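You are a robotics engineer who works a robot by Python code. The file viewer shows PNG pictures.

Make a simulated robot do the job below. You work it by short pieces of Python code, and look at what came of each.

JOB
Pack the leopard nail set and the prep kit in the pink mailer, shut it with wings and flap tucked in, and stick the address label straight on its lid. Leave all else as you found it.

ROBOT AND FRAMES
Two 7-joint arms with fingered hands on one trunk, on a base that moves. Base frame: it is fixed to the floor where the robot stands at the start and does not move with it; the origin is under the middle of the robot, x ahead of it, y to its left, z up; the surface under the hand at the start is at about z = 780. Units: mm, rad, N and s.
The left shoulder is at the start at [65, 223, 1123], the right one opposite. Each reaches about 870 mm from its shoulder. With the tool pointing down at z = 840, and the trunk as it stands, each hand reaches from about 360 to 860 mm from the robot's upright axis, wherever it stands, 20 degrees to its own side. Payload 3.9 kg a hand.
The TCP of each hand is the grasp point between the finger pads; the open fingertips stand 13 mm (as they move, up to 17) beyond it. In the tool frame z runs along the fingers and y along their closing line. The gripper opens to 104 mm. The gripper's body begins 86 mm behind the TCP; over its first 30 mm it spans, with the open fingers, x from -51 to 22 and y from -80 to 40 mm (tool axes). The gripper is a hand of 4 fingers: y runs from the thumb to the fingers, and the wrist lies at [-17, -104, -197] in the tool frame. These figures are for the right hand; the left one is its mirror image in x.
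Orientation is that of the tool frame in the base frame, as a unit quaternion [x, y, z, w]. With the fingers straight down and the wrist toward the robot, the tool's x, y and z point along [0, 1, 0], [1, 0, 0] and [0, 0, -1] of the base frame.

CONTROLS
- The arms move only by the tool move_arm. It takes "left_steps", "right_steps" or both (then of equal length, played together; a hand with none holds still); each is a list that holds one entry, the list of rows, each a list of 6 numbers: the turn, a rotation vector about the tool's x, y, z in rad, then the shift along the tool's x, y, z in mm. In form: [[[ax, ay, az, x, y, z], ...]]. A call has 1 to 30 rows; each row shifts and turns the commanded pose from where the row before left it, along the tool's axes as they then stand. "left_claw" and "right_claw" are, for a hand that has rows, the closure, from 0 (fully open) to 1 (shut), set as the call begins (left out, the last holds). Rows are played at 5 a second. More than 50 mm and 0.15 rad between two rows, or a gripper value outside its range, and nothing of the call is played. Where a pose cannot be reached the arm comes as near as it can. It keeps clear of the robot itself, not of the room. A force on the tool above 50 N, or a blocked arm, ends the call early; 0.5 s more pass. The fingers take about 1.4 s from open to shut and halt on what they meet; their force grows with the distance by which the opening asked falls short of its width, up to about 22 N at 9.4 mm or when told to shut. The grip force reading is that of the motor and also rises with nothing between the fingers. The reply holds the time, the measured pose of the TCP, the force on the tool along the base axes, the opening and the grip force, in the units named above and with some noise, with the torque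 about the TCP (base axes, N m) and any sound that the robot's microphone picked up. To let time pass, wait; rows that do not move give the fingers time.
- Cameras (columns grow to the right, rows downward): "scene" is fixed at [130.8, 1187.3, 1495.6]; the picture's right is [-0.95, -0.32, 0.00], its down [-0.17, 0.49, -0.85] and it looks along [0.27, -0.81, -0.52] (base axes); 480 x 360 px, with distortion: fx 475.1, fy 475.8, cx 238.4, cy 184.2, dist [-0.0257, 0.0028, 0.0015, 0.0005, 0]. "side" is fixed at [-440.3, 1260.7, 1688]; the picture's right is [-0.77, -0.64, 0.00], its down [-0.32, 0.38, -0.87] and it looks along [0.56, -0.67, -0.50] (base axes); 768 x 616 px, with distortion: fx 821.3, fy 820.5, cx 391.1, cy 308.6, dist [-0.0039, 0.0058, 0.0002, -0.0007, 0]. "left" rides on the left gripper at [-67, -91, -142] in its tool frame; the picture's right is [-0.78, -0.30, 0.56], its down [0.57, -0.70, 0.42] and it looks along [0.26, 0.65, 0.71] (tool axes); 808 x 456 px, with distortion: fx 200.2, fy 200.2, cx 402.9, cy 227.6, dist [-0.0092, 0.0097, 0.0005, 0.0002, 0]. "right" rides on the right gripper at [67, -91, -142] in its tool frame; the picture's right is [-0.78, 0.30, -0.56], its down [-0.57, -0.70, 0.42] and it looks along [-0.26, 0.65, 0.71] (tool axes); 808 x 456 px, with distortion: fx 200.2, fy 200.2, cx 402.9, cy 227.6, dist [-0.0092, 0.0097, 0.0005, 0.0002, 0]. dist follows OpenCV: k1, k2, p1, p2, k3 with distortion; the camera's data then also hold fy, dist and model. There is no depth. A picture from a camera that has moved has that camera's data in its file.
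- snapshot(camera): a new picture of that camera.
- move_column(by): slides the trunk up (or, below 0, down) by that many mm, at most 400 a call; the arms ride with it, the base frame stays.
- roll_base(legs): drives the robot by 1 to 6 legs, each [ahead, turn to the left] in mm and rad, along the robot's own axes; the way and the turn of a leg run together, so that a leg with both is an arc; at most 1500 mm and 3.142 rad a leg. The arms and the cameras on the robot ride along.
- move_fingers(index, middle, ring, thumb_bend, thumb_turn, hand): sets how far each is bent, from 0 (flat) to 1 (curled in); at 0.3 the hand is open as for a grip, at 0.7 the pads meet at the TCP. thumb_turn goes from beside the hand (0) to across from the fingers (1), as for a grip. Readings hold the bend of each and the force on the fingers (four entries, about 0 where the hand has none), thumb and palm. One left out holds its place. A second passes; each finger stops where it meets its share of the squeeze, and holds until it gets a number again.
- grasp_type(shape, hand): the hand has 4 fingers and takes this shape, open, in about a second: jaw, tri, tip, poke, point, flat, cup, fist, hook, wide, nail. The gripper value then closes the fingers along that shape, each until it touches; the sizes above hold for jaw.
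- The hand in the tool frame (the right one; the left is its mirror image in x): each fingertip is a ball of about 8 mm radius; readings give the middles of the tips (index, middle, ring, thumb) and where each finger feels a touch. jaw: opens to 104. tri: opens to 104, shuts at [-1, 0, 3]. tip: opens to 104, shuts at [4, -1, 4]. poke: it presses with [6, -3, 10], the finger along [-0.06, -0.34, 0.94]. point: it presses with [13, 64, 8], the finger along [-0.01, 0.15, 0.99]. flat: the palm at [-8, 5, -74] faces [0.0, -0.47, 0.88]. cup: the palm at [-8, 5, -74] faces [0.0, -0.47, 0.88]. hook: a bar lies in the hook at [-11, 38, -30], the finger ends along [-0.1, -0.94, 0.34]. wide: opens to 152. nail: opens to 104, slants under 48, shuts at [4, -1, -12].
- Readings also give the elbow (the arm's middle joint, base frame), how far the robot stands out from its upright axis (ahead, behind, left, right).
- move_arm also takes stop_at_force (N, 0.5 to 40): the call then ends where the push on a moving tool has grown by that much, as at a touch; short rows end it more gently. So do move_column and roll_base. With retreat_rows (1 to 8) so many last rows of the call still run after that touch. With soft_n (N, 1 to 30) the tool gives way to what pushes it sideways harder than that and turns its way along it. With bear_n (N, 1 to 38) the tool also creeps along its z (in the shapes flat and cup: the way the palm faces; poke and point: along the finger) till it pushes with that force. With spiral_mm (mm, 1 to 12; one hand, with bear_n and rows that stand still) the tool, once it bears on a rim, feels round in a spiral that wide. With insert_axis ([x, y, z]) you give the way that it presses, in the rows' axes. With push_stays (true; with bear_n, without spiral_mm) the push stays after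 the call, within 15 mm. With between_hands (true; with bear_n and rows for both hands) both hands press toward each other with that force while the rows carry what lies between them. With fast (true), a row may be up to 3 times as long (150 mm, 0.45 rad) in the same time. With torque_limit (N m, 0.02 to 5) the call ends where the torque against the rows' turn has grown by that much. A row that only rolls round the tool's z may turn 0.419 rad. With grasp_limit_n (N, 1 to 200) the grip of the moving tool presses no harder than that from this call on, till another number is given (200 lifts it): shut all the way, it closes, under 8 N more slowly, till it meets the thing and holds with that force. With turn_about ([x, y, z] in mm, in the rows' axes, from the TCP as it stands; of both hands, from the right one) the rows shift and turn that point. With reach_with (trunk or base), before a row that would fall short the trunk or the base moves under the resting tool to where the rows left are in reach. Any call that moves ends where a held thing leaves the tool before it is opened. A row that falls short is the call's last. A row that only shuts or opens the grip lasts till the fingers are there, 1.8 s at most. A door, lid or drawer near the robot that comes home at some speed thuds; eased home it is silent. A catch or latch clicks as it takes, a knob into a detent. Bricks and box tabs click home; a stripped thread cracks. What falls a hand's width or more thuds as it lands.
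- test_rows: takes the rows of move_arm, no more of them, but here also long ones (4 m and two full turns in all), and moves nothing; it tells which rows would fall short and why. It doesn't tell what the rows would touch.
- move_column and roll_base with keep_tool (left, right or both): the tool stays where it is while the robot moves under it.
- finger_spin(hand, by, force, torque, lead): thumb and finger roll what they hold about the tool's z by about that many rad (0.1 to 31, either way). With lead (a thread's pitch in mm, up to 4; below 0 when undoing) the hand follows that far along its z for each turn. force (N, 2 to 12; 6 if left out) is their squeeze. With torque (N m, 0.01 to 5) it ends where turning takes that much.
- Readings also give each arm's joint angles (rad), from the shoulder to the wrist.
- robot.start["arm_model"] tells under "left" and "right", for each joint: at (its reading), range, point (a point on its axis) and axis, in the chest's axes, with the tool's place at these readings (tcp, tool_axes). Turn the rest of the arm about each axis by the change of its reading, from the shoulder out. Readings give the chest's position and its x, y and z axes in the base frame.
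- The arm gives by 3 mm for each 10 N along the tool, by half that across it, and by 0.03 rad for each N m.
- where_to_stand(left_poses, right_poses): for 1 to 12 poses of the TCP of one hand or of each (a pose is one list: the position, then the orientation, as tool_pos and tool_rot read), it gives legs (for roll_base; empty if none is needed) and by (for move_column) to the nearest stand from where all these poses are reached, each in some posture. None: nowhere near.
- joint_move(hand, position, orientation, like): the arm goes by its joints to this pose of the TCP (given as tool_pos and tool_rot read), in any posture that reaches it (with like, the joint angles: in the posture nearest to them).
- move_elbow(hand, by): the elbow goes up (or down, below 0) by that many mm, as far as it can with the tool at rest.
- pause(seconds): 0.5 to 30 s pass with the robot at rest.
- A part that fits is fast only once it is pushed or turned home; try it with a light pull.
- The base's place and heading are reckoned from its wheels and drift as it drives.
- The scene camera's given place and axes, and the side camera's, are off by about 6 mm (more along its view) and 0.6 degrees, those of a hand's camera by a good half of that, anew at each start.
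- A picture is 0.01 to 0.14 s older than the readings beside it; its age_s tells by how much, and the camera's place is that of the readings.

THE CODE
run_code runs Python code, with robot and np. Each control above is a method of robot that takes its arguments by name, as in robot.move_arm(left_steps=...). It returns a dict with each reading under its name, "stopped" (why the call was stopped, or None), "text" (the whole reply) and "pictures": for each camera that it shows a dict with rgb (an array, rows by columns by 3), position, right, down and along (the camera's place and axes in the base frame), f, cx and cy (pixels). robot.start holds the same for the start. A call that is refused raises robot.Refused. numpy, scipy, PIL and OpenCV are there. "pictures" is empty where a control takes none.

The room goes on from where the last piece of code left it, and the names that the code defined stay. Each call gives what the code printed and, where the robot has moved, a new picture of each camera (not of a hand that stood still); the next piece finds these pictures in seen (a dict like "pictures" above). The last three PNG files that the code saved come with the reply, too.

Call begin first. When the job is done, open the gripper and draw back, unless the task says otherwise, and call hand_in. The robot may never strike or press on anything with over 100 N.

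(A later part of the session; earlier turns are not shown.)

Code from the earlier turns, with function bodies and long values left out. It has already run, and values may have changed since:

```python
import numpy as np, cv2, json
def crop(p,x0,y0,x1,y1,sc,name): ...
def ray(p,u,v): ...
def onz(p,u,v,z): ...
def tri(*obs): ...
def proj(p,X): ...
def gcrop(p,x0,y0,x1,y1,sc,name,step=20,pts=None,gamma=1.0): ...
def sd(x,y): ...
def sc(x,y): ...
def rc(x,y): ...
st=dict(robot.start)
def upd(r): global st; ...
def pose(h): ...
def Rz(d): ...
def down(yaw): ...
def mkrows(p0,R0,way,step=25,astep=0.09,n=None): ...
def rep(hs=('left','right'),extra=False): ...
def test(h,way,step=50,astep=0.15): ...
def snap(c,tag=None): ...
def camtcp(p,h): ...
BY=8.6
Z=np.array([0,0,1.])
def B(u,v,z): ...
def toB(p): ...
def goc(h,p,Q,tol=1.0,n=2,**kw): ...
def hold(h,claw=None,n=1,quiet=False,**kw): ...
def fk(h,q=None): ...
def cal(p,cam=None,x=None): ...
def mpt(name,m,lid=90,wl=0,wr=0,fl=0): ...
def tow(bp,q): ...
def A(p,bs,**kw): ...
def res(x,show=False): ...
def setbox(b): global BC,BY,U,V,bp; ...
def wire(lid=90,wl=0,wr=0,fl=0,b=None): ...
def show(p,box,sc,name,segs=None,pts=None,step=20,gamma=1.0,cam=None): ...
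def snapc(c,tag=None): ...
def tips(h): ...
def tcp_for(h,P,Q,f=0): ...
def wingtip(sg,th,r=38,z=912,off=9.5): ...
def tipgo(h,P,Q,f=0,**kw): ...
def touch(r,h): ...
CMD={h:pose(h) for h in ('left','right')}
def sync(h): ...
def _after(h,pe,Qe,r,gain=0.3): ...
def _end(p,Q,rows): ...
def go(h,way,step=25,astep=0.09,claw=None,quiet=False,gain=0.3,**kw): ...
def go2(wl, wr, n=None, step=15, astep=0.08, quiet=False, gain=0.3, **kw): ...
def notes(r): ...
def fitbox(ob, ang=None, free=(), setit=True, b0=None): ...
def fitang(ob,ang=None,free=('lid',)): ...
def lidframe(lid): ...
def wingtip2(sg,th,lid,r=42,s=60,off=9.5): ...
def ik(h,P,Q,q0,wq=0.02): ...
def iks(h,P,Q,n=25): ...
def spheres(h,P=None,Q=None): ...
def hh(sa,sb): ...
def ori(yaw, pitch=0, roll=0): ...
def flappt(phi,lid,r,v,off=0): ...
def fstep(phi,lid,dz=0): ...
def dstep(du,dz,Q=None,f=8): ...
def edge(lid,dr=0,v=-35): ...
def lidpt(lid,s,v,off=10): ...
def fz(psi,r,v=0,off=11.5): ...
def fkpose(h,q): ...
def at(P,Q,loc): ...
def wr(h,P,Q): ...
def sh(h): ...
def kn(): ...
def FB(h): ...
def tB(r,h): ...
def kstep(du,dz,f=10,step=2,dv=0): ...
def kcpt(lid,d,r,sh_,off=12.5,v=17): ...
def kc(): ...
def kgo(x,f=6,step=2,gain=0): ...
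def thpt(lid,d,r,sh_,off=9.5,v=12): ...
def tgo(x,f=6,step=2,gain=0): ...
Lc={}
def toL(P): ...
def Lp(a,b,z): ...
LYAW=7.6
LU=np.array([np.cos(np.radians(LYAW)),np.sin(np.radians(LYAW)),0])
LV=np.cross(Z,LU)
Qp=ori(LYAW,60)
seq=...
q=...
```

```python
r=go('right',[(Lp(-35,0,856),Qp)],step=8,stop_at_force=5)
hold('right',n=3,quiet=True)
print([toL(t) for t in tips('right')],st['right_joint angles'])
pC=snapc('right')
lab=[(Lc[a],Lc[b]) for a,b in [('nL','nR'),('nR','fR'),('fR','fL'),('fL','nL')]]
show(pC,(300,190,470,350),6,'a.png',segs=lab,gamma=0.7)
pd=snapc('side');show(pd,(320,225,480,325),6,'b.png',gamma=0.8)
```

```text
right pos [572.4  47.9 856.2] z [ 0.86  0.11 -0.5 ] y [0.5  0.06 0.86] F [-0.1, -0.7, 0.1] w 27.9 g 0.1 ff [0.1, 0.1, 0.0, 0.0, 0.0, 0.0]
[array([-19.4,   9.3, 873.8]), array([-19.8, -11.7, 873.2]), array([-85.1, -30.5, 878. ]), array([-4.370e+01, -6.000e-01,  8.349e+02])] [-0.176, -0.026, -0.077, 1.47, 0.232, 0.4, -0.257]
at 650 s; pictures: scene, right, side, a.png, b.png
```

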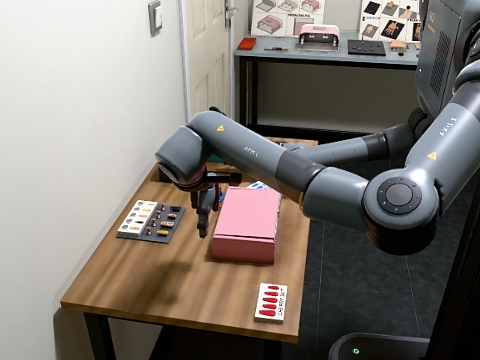

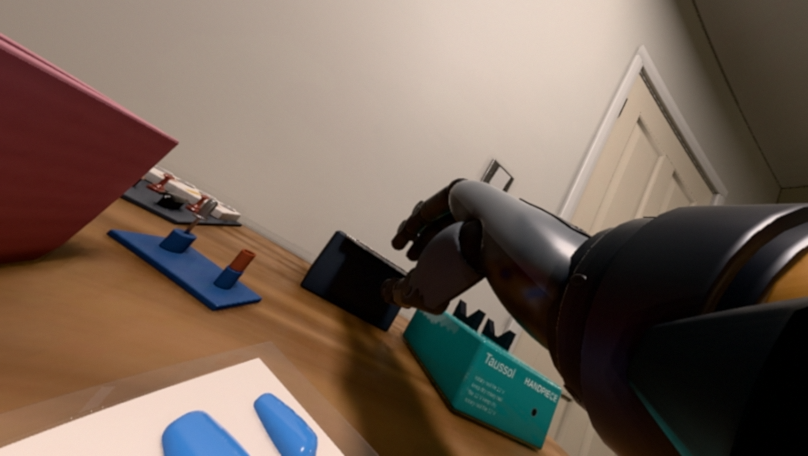

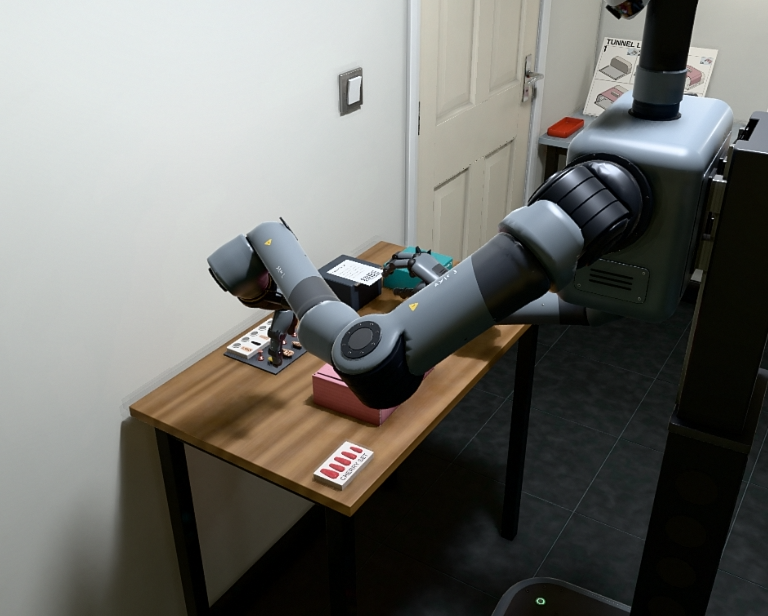

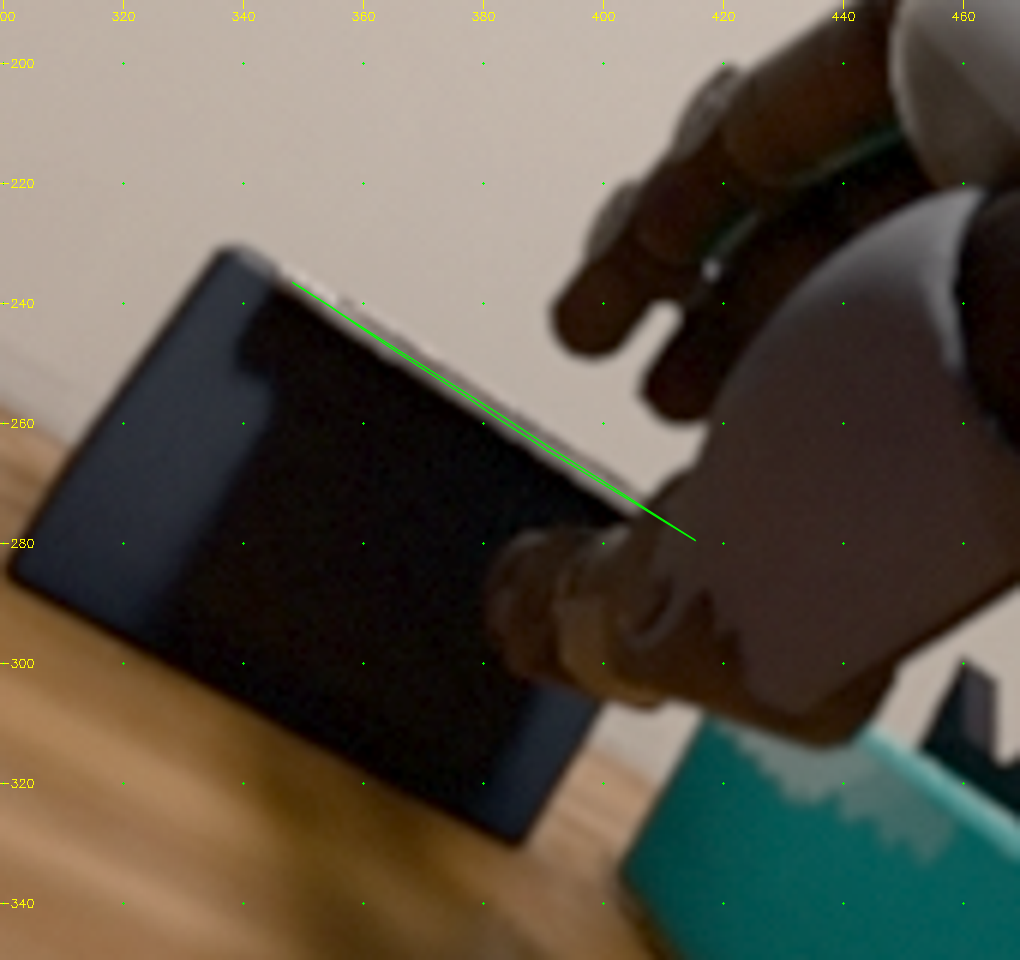

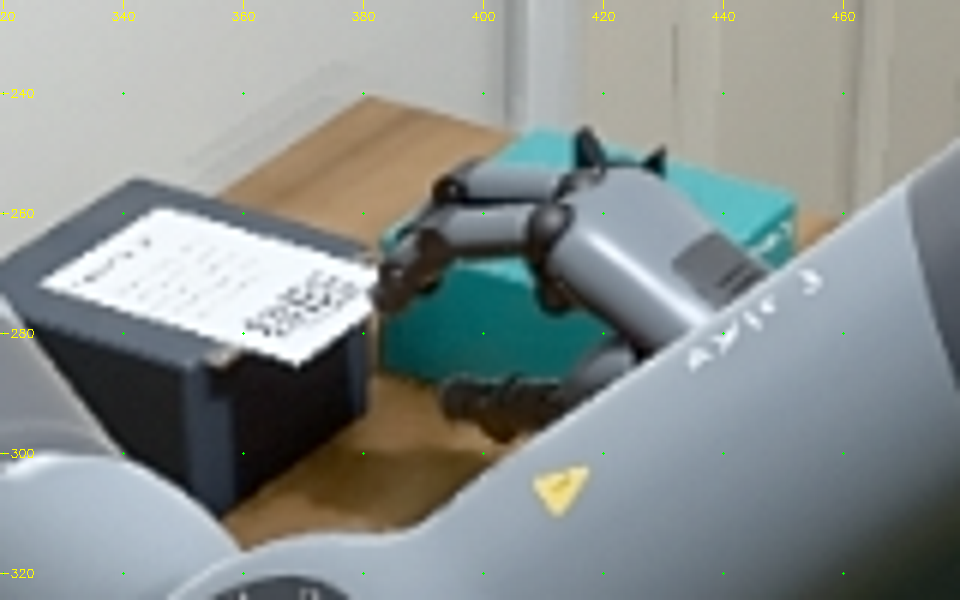

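```python
r=go('right',[(Lp(11,0,854),Qp)],step=6,stop_at_force=4)
hold('right',n=3,quiet=True)
P,Q=pose('right');print(toL(P),toL(P+Q.apply([0,0,3])),[toL(t) for t in tips('right')],st['right_joint angles'])
pC=snapc('right')
show(pC,(300,190,470,350),6,'a.png',segs=lab,gamma=0.7)
pd=snapc('side');show(pd,(320,235,440,325),8,'b.png',gamma=0.8)
pl=snapc('left');show(pl,(310,110,400,200),10,'c.png',gamma=0.8)
```

```text
right pos [618.9  54.4 855.4] z [ 0.86  0.11 -0.5 ] y [0.5  0.06 0.86] F [1.0, 0.5, 0.0] w 27.9 g 0.0 ff [0.0, 0.0, 0.0, 0.0, 0.1, 0.0]
[ 1.220e+01 -2.000e-01  8.554e+02] [ 1.480e+01 -2.000e-01  8.539e+02] [array([ 27.8,   9.5, 872.8]), array([ 27.3, -11.5, 872.2]), array([-38. , -30.3, 877. ]), array([ 3.400e+00, -5.000e-01,  8.339e+02])] [-0.014, -0.012, -0.037, 1.312, 0.267, 0.407, -0.267]
at 653 s; pictures: scene, right, side, a.png, b.png, c.png
```

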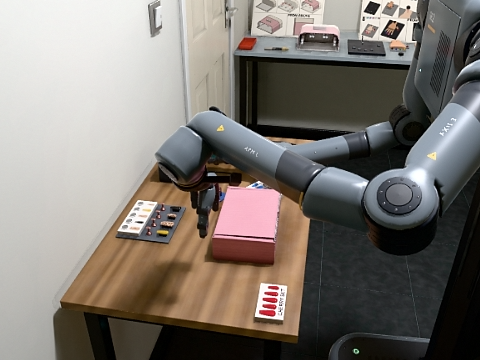

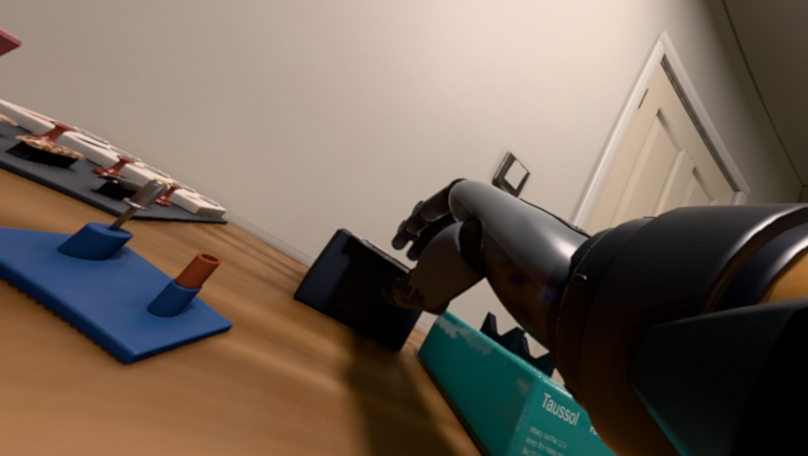

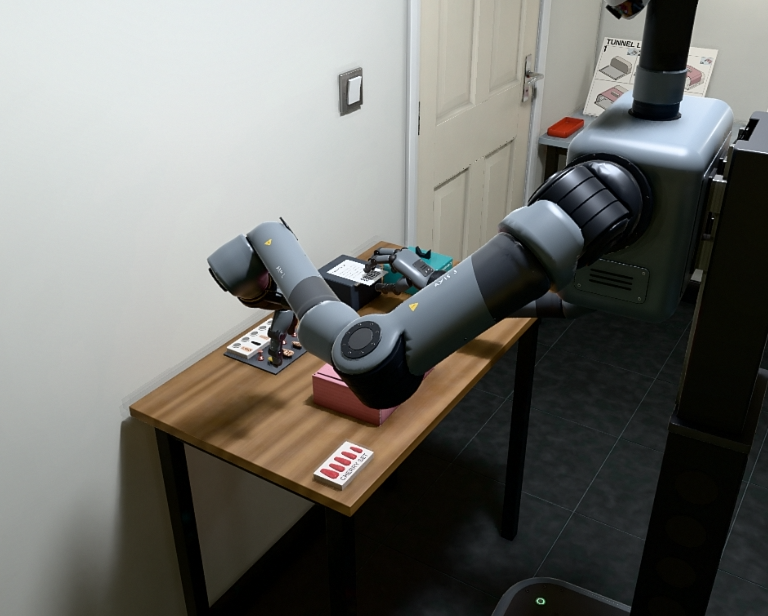

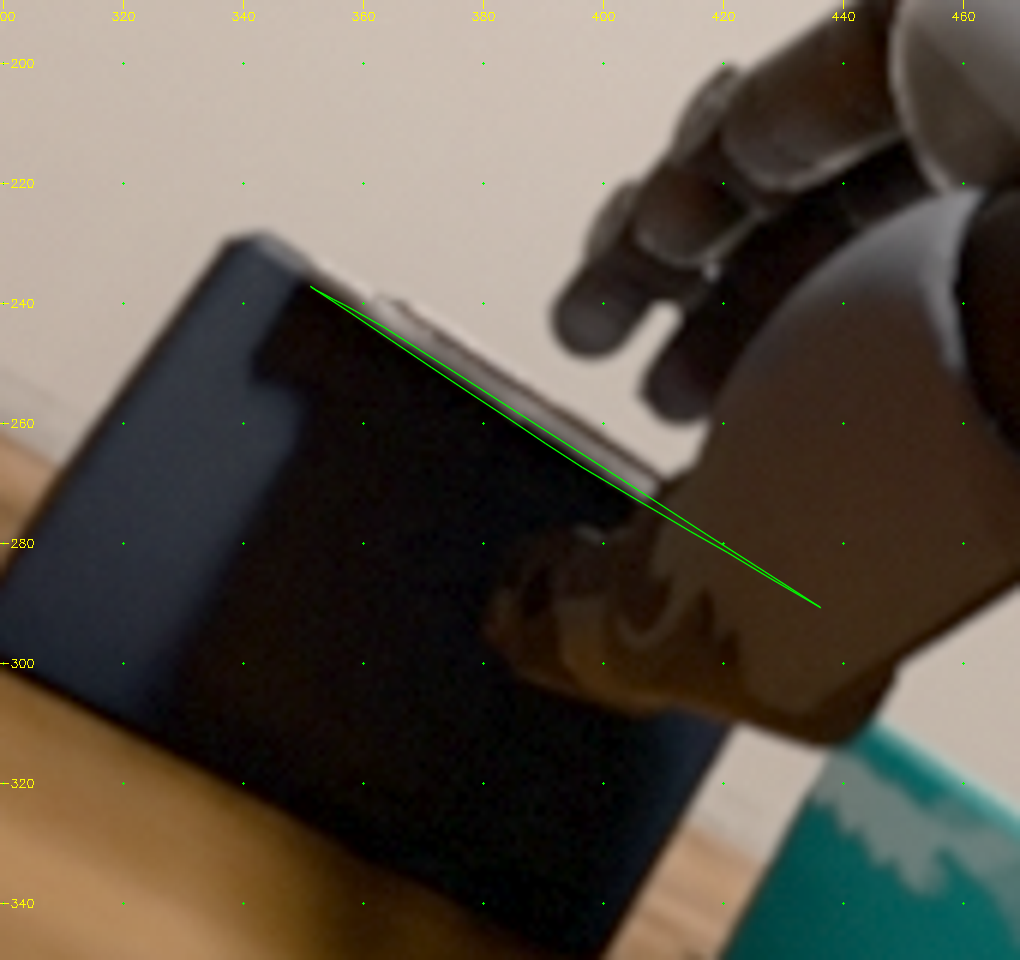

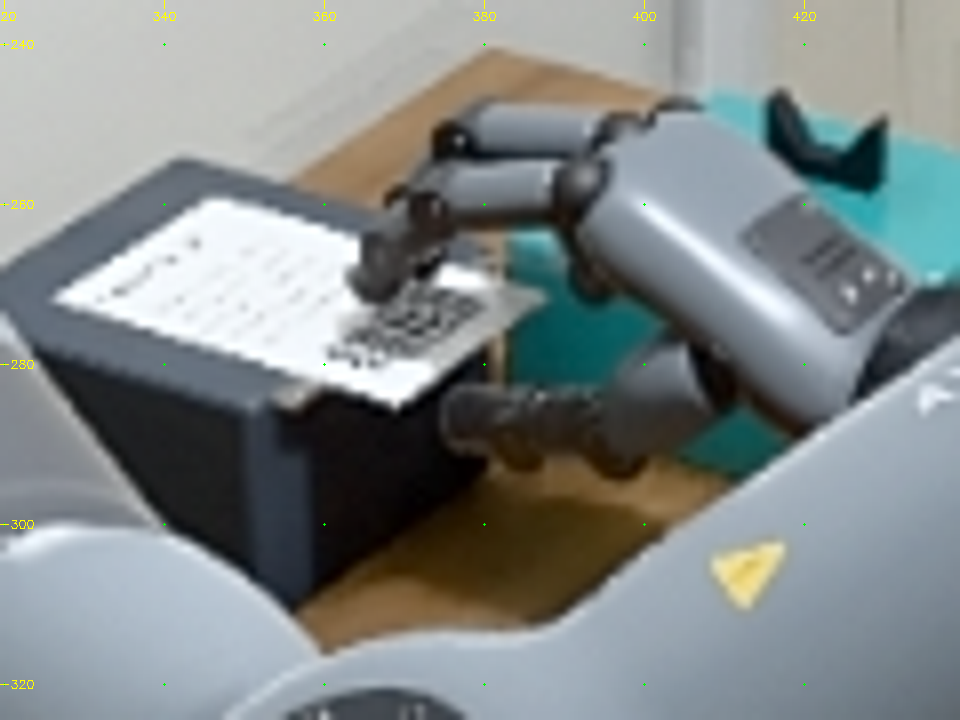

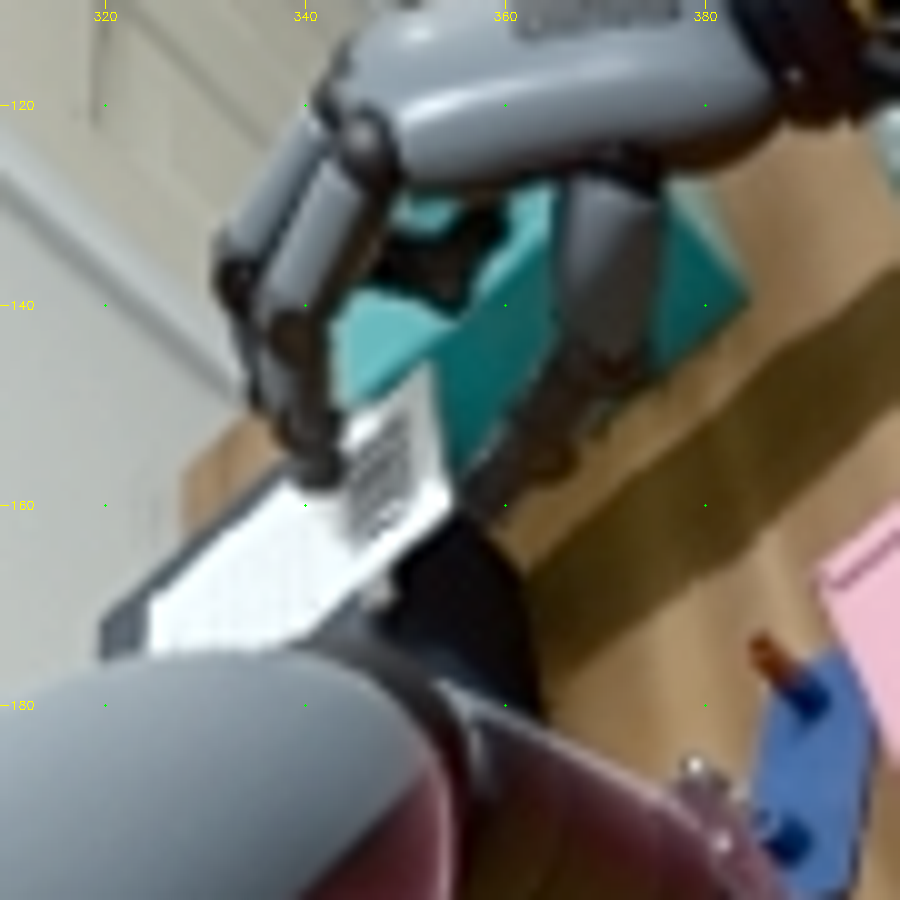

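```python
r=go('right',[(Lp(11.5,0,856.5),Qp)],step=2,quiet=True,gain=0)
hold('right',claw=0.86,n=4)
pC=snapc('right');show(pC,(330,200,450,310),8,'a.png',gamma=0.7)
r=hold('right',claw=1.0,n=8,grasp_limit_n=12)
P,Q=pose('right');print(toL(P),[toL(t) for t in tips('right')])
pC=snapc('right');show(pC,(330,200,450,310),8,'b.png',gamma=0.7)
pd=snapc('side');show(pd,(320,235,440,325),8,'c.png',gamma=0.8)
```

```text
right pos [617.9  54.4 855.1] z [ 0.86  0.12 -0.49] y [0.49 0.06 0.87] F [-0.6, -0.6, -0.1] w 13.6 g 0.0 ff [0.0, 0.0, 0.0, 0.0, 0.0, 0.0]
   tips [[7.5, 15.4, 4.7], [-10.8, 15.0, 4.6], [-30.2, -6.5, -54.2], [0.2, -16.1, 3.0]] bend [0.64, 0.64, 0.95, 0.65, 1.0] q [-0.012, -0.009, -0.038, 1.307, 0.269, 0.419, -0.265] elbow [78.2, -10.1, 1000.7]
   > right_touch: [[6.6, 3.4, 6.7], [-12.5, 5.3, 10.6], -, [0.5, -6.5, -9.7]]
right pos [618.5  55.  856.3] z [ 0.86  0.12 -0.49] y [0.49 0.06 0.87] F [2.4, 0.0, 3.1] w 1.3 g 11.7 ff [8.4, 5.8, 0.0, 0.1, 11.5, 0.0]
   tips [[7.4, 6.2, 3.0], [-10.6, 7.7, 3.5], [-30.0, -6.0, -62.4], [-0.5, -7.8, 2.1]] bend [0.7, 0.69, 1.0, 0.69, 1.0] q [-0.012, -0.007, -0.042, 1.306, 0.267, 0.426, -0.264] elbow [82.0, -11.6, 996.8]
[1.190e+01 6.000e-01 8.563e+02] [array([ 17.5,   8. , 860.2]), array([ 18.7, -10. , 861.3]), array([-45.5, -29.4, 881.6]), array([9.900e+00, 1.000e-01, 8.485e+02])]
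at 657 s; pictures: scene, right, side, a.png, b.png, c.png
```

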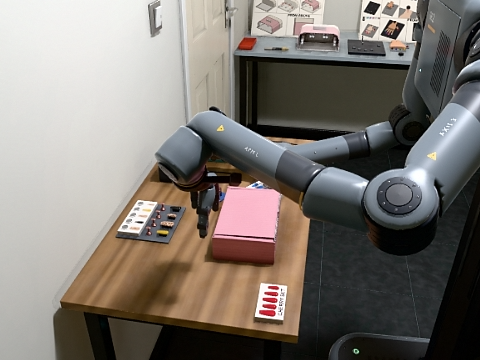

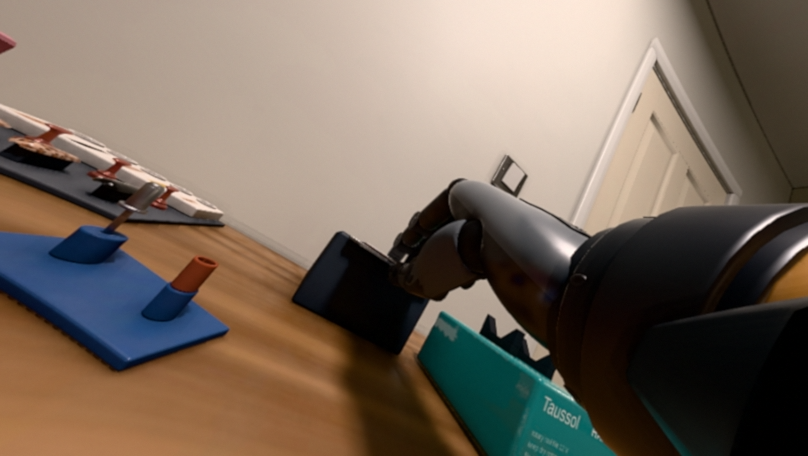

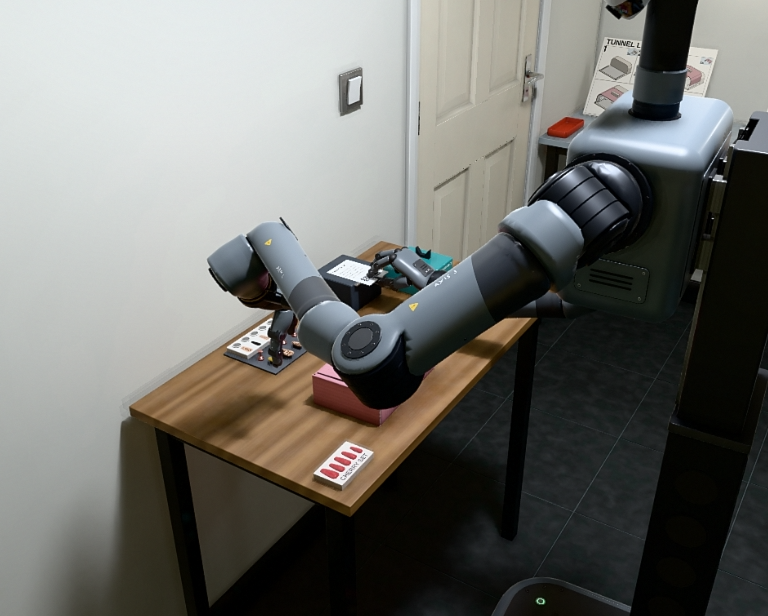

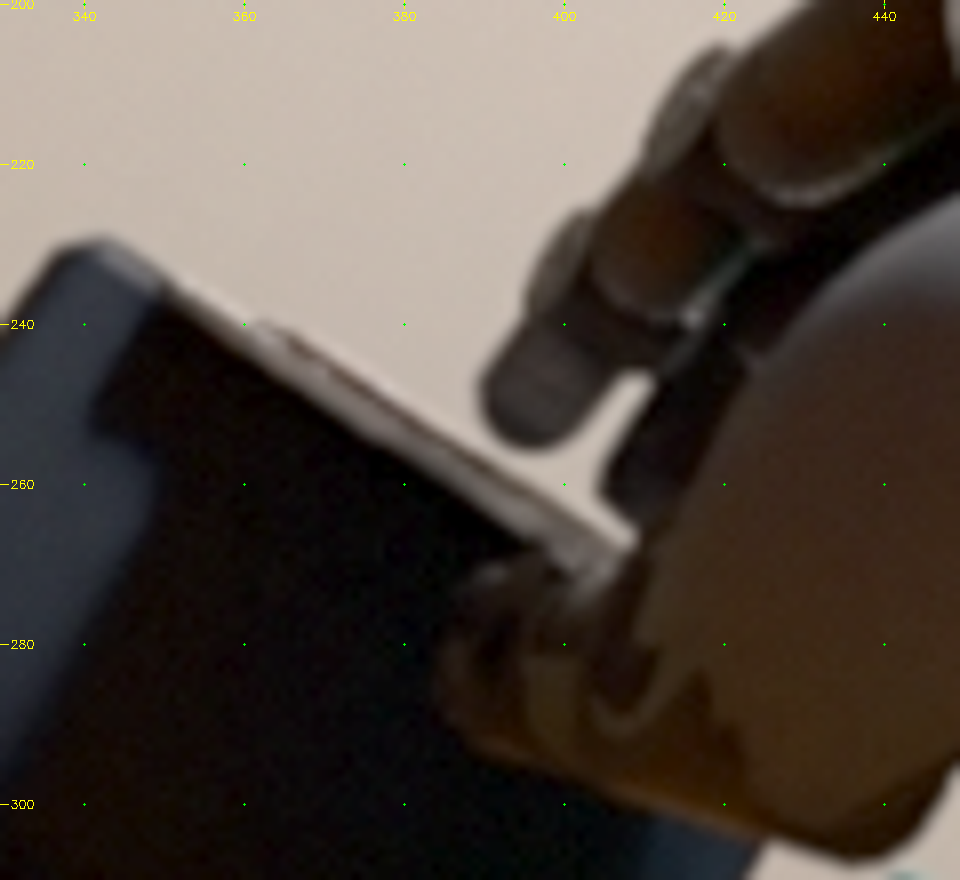

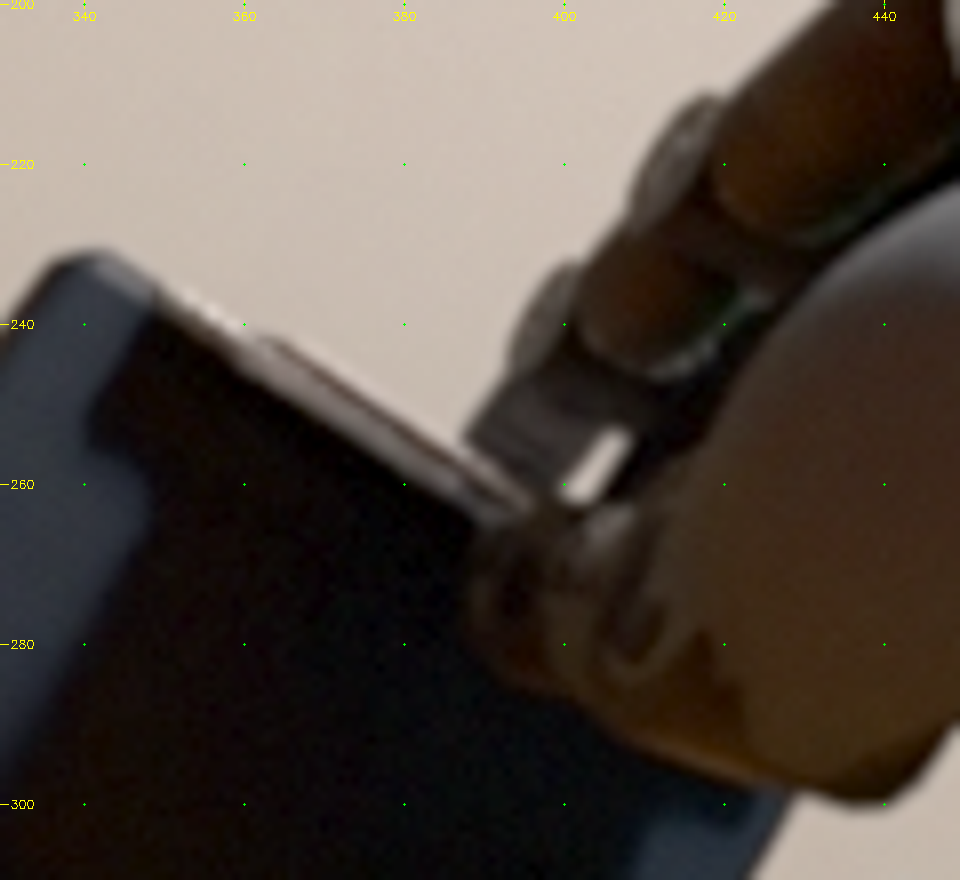

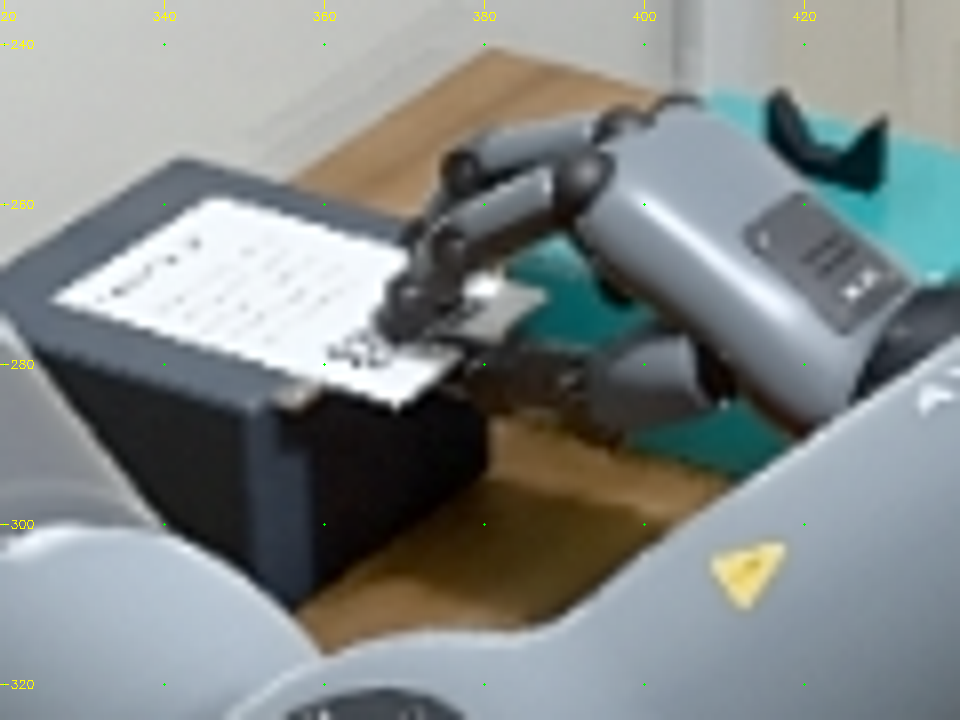

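```python
def lstep(da,dz,f=5,step=1.5,Q=None):
    p,Q0=CMD['right']
    r=go('right',[(p+da*LU+[0,0,dz],Q or Q0)],step=step,quiet=True,gain=0,stop_at_force=f)
    for l in r['text'].split('\n'):
        if 'sound' in l or 'heard' in l or 'left the tool' in l: print('  >>',l)
    r2=hold('right',n=3,quiet=True)
    mf=np.array(st['right_mean force']);mf=np.array([mf@LU,mf@LV,mf[2]]).round(1)
    print(toL(pose('right')[0]),'F',mf,'w',st['right_grip_width'],'ff',st['right_finger forces'][:5],touch(r2,'right'))
    return r
for i in range(3):
    r=lstep(0,3)
    if r['stopped']: break
pC=snapc('right');show(pC,(330,200,450,310),8,'b.png',gamma=0.7)
pd=snapc('side');show(pd,(320,235,440,325),8,'c.png',gamma=0.8)
```

```text
[ 1.170e+01 -6.000e-01  8.601e+02] F [0.7 0.1 2.6] w 1.1 ff [7.6, 6.6, 0.0, 0.1, 11.6] ['right_touch: [[7.4, 1.3, 6.3], [-9.5, 3.7, 10.4], -, [-0.4, -6.1, -7.6]]']
[ 11.4   1.3 862.8] F [0.7 0.1 2.1] w 1.1 ff [6.7, 5.5, 0.1, 0.0, 10.3] ['right_touch: [[6.1, 2.2, 5.3], [-11.0, 3.9, 9.7], -, [0.5, -4.7, -8.2]]']
[ 10.6   1.3 865.9] F [ 0.7 -0.   1.4] w 1.1 ff [6.8, 3.7, 0.0, 0.0, 9.3] ['right_touch: [[6.8, 2.1, 6.2], [-11.2, 3.4, 7.8], -, [0.3, -4.3, -6.4]]']
at 661 s; pictures: scene, right, side, b.png, c.png
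```

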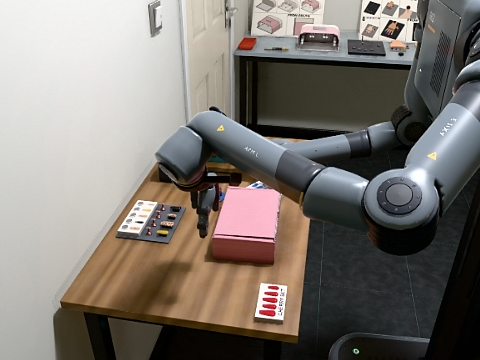

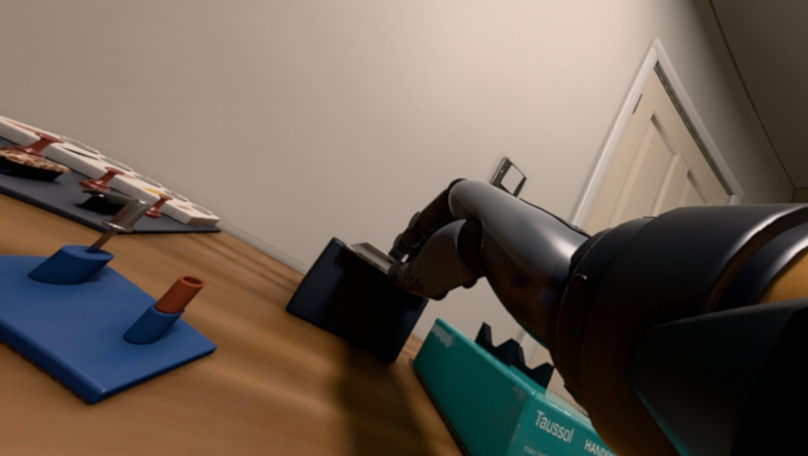

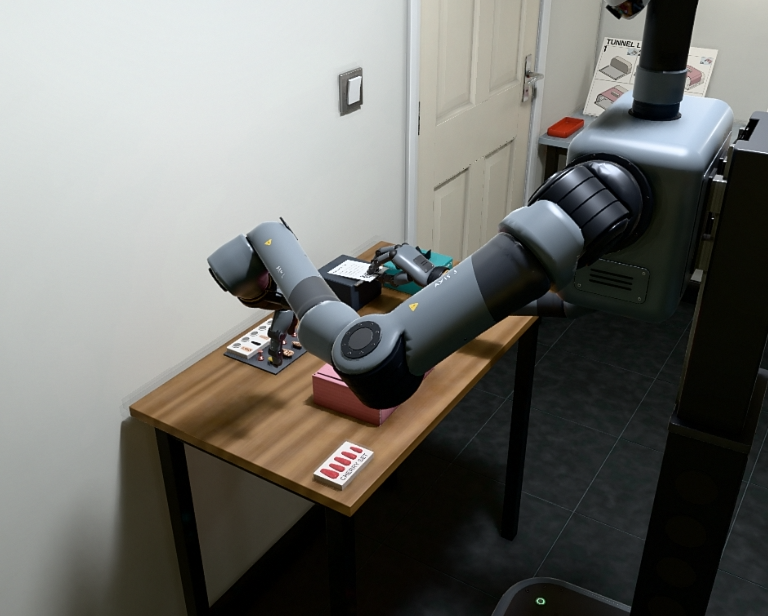

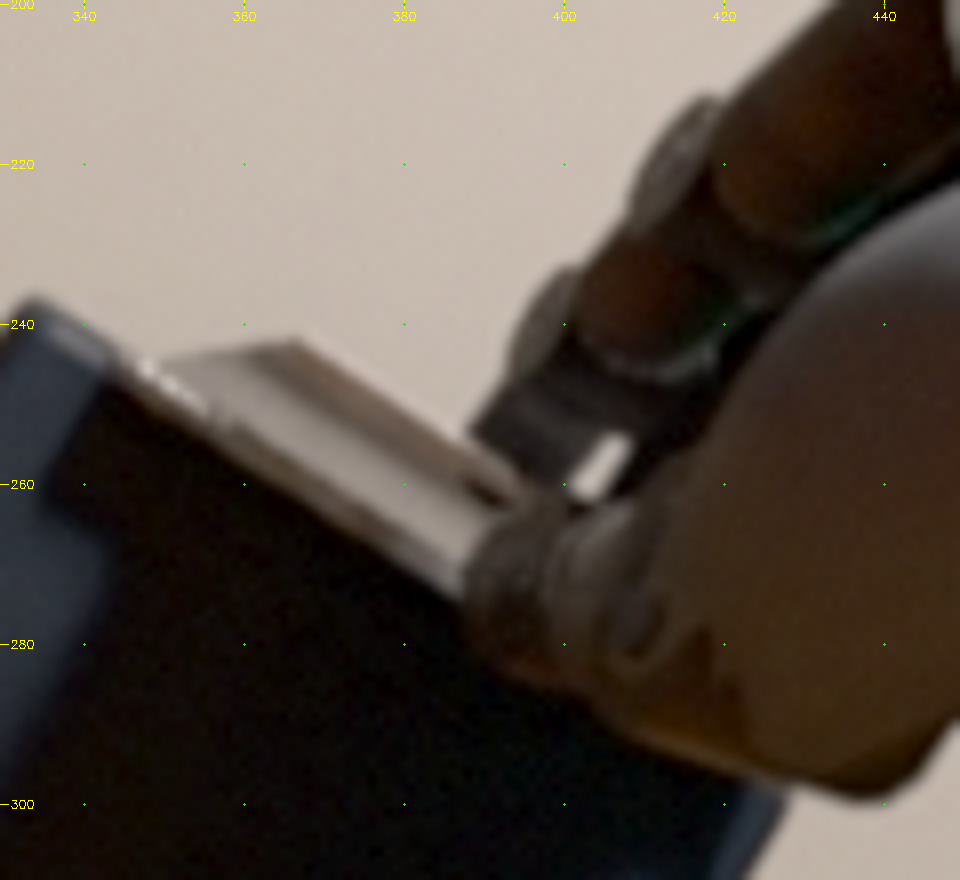

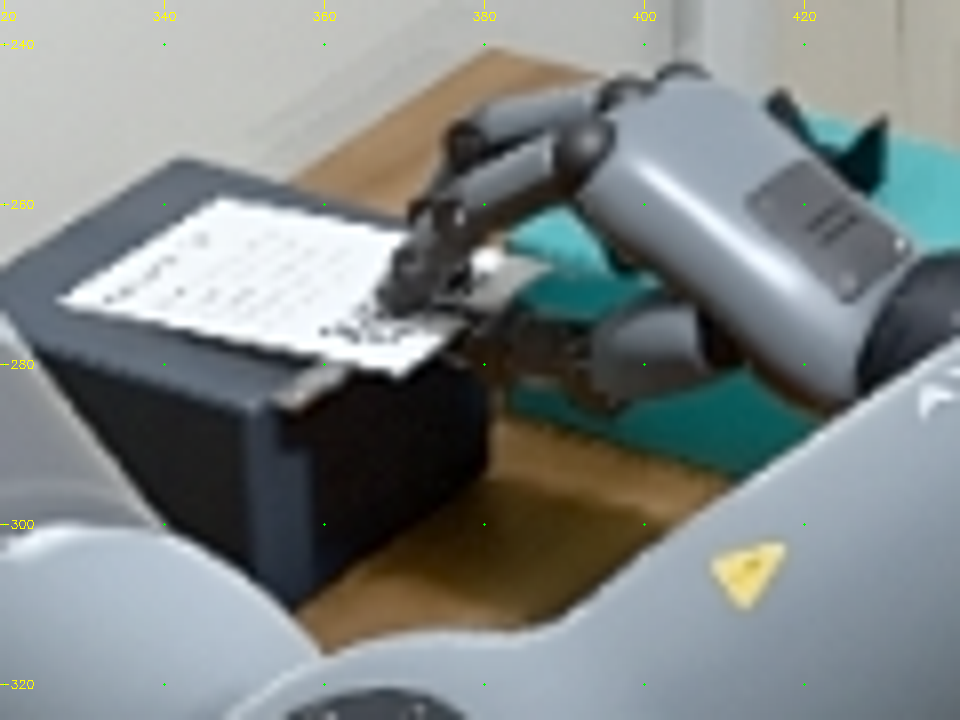

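```python
for da,dz in [(0.8,6),(1.2,6),(1.6,7),(2,7),(2.3,7),(2.5,7)]:
    r=lstep(da,dz,step=2.5)
    if r['stopped'] or st['right_finger forces'][4]<3: break
pC=snapc('right');show(pC,(310,200,450,330),7,'b.png',gamma=0.7)
pd=snapc('side');show(pd,(320,215,440,315),8,'c.png',gamma=0.8)
```

```text
[1.130e+01 8.000e-01 8.715e+02] F [ 0.3 -0.1  0.8] w 0.7 ff [6.3, 3.5, 0.1, 0.0, 9.1] ['right_touch: [[6.9, 1.0, 5.6], [-10.6, 2.0, 4.2], -, [0.5, -2.5, -2.2]]']
[ 11.8   2.5 877.3] F [ 0.1 -0.4  0.5] w 0.5 ff [5.9, 3.3, 0.0, 0.1, 8.9] ['right_touch: [[6.8, 1.3, 5.4], [-10.7, 1.3, 4.7], -, [-0.4, -0.1, -1.2]]']
[1.440e+01 7.000e-01 8.858e+02] F [ 0.2 -0.1  0.3] w 0.0 ff [5.4, 3.6, 0.1, 0.0, 8.7] ['right_touch: [[6.8, 1.5, 5.1], [-11.4, 1.1, 5.1], -, [-0.5, -0.8, -0.2]]']
[ 15.9   1.7 891.4] F [-0.   0.1  0.2] w 0.0 ff [5.3, 3.4, 0.0, 0.0, 8.5] ['right_touch: [[7.2, 0.3, 5.1], [-10.7, 1.2, 4.3], -, [0.2, 0.0, 1.5]]']
[1.830e+01 8.000e-01 8.991e+02] F [-0.2 -0.2  0.1] w 0.0 ff [5.3, 3.4, 0.0, 0.0, 8.5] ['right_touch: [[6.7, 0.7, 3.3], [-11.0, 1.2, 4.7], -, [0.2, 0.2, 1.3]]']
[2.070e+01 5.000e-01 9.059e+02] F [-0.   0.1  0.3] w 0.3 ff [4.9, 3.7, 0.1, 0.0, 8.6] ['right_touch: [[6.9, 0.2, 3.8], [-11.1, -0.2, 2.1], -, [0.0, -0.8, 1.3]]']
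at 671 s; pictures: scene, right, side, b.png, c.png
```

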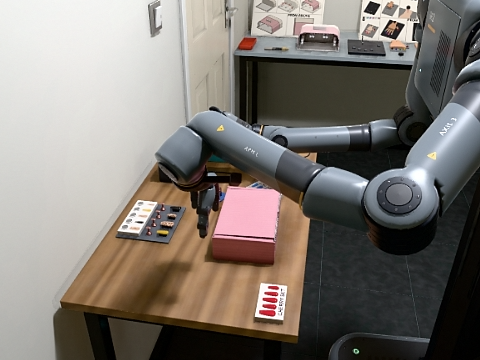

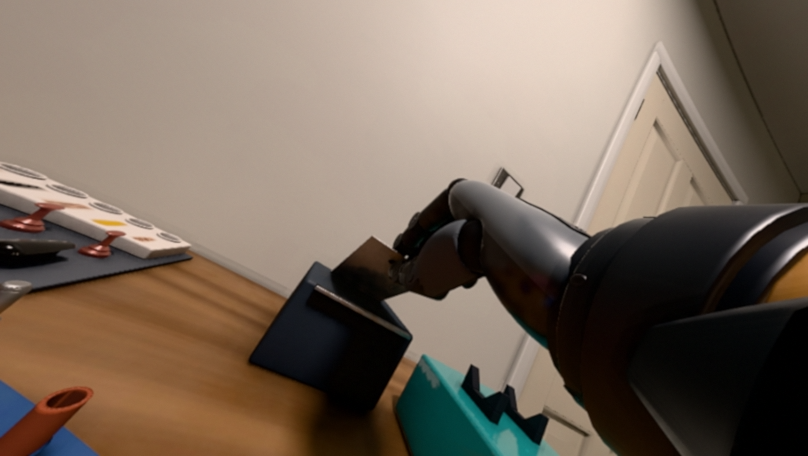

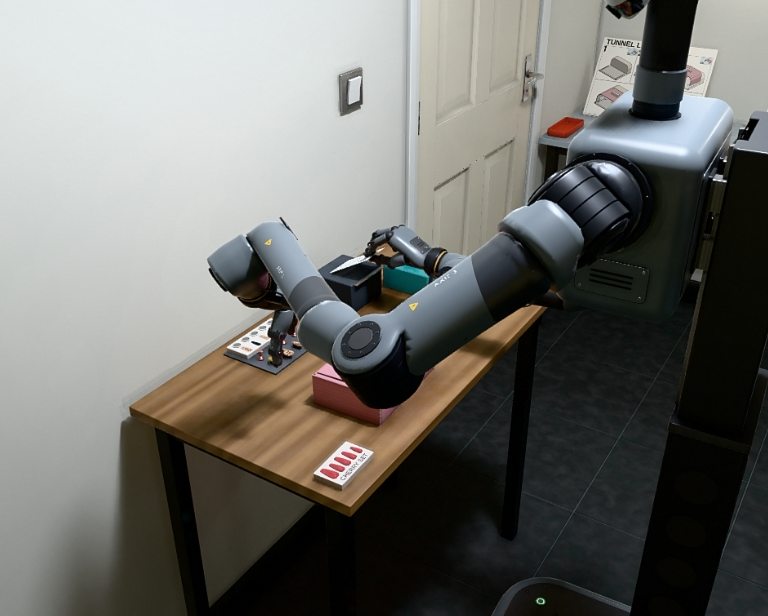

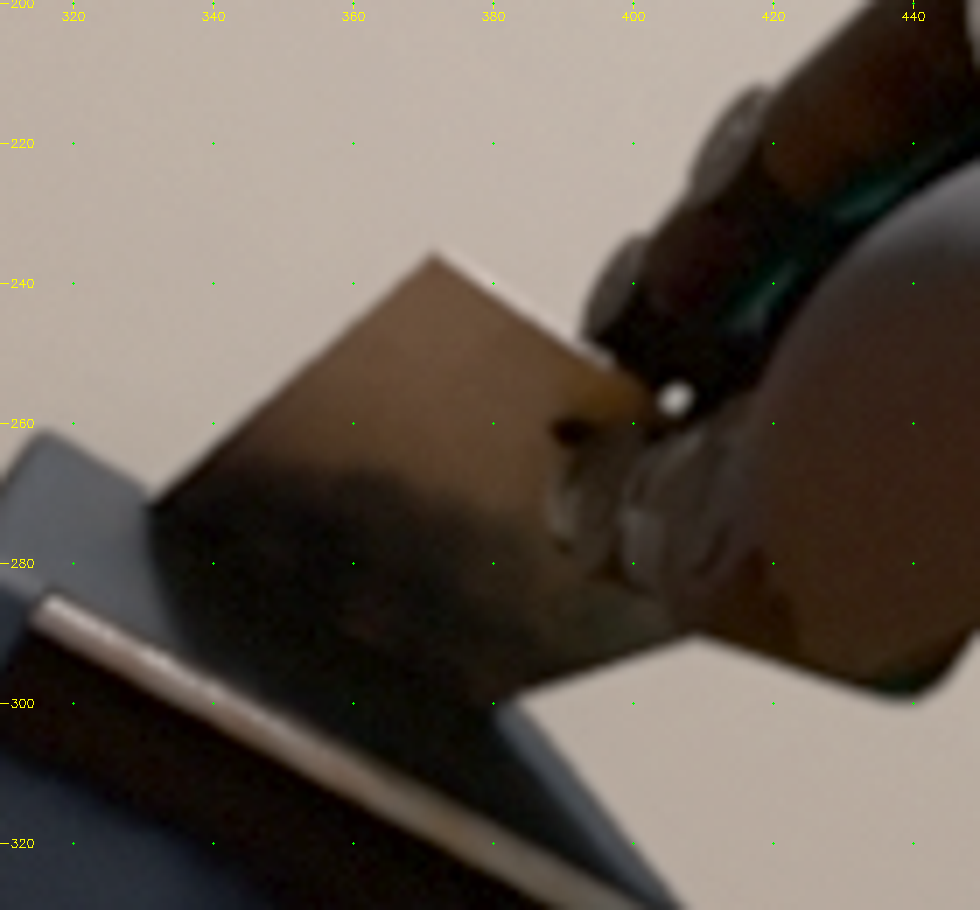

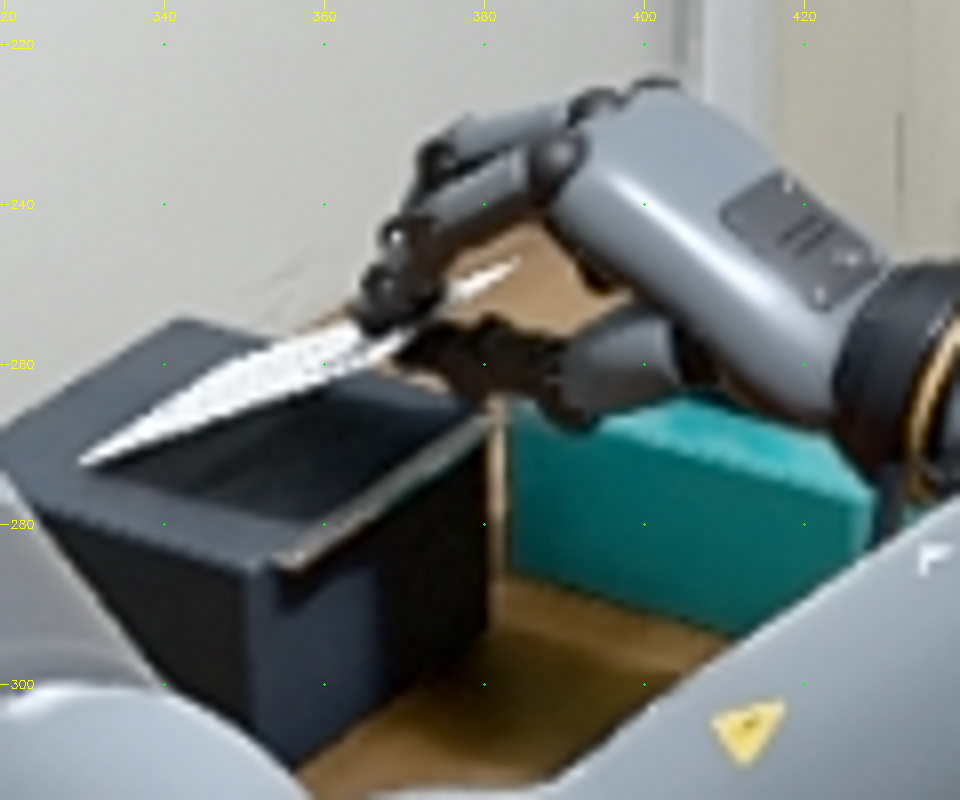

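```python
for da,dz in [(2,8),(0,12),(0,20)]:
    r=lstep(da,dz,step=4)
    if r['stopped'] or st['right_finger forces'][4]<3: break
pC=snapc('right');show(pC,(300,200,450,340),7,'b.png',gamma=0.7)
pd=snapc('side');show(pd,(320,195,440,295),8,'c.png',gamma=0.8)
```

```text
[2.190e+01 5.000e-01 9.128e+02] F [ 0.3  0.2 -0. ] w 0.3 ff [5.1, 3.4, 0.0, 0.1, 8.5] ['right_touch: [[7.0, -0.6, 3.1], [-11.1, -0.4, 3.1], -, [0.0, 0.6, 1.5]]']
[ 2.320e+01 -6.000e-01  9.267e+02] F [ 0.1  0.1 -0.2] w 0.3 ff [5.1, 3.5, 0.0, 0.0, 8.5] ['right_touch: [[6.1, -0.6, 3.0], [-10.6, -0.2, 2.9], -, [-0.9, 0.0, 1.9]]']
[2.300e+01 3.000e-01 9.466e+02] F [ 0.1 -0.   0.4] w 0.7 ff [6.2, 3.4, 0.0, 0.1, 9.5] ['right_touch: [[7.0, -0.1, 2.9], [-10.9, 1.0, 2.9], -, [0.3, 0.2, 2.2]]']
at 677 s; pictures: scene, right, side, b.png, c.png
```

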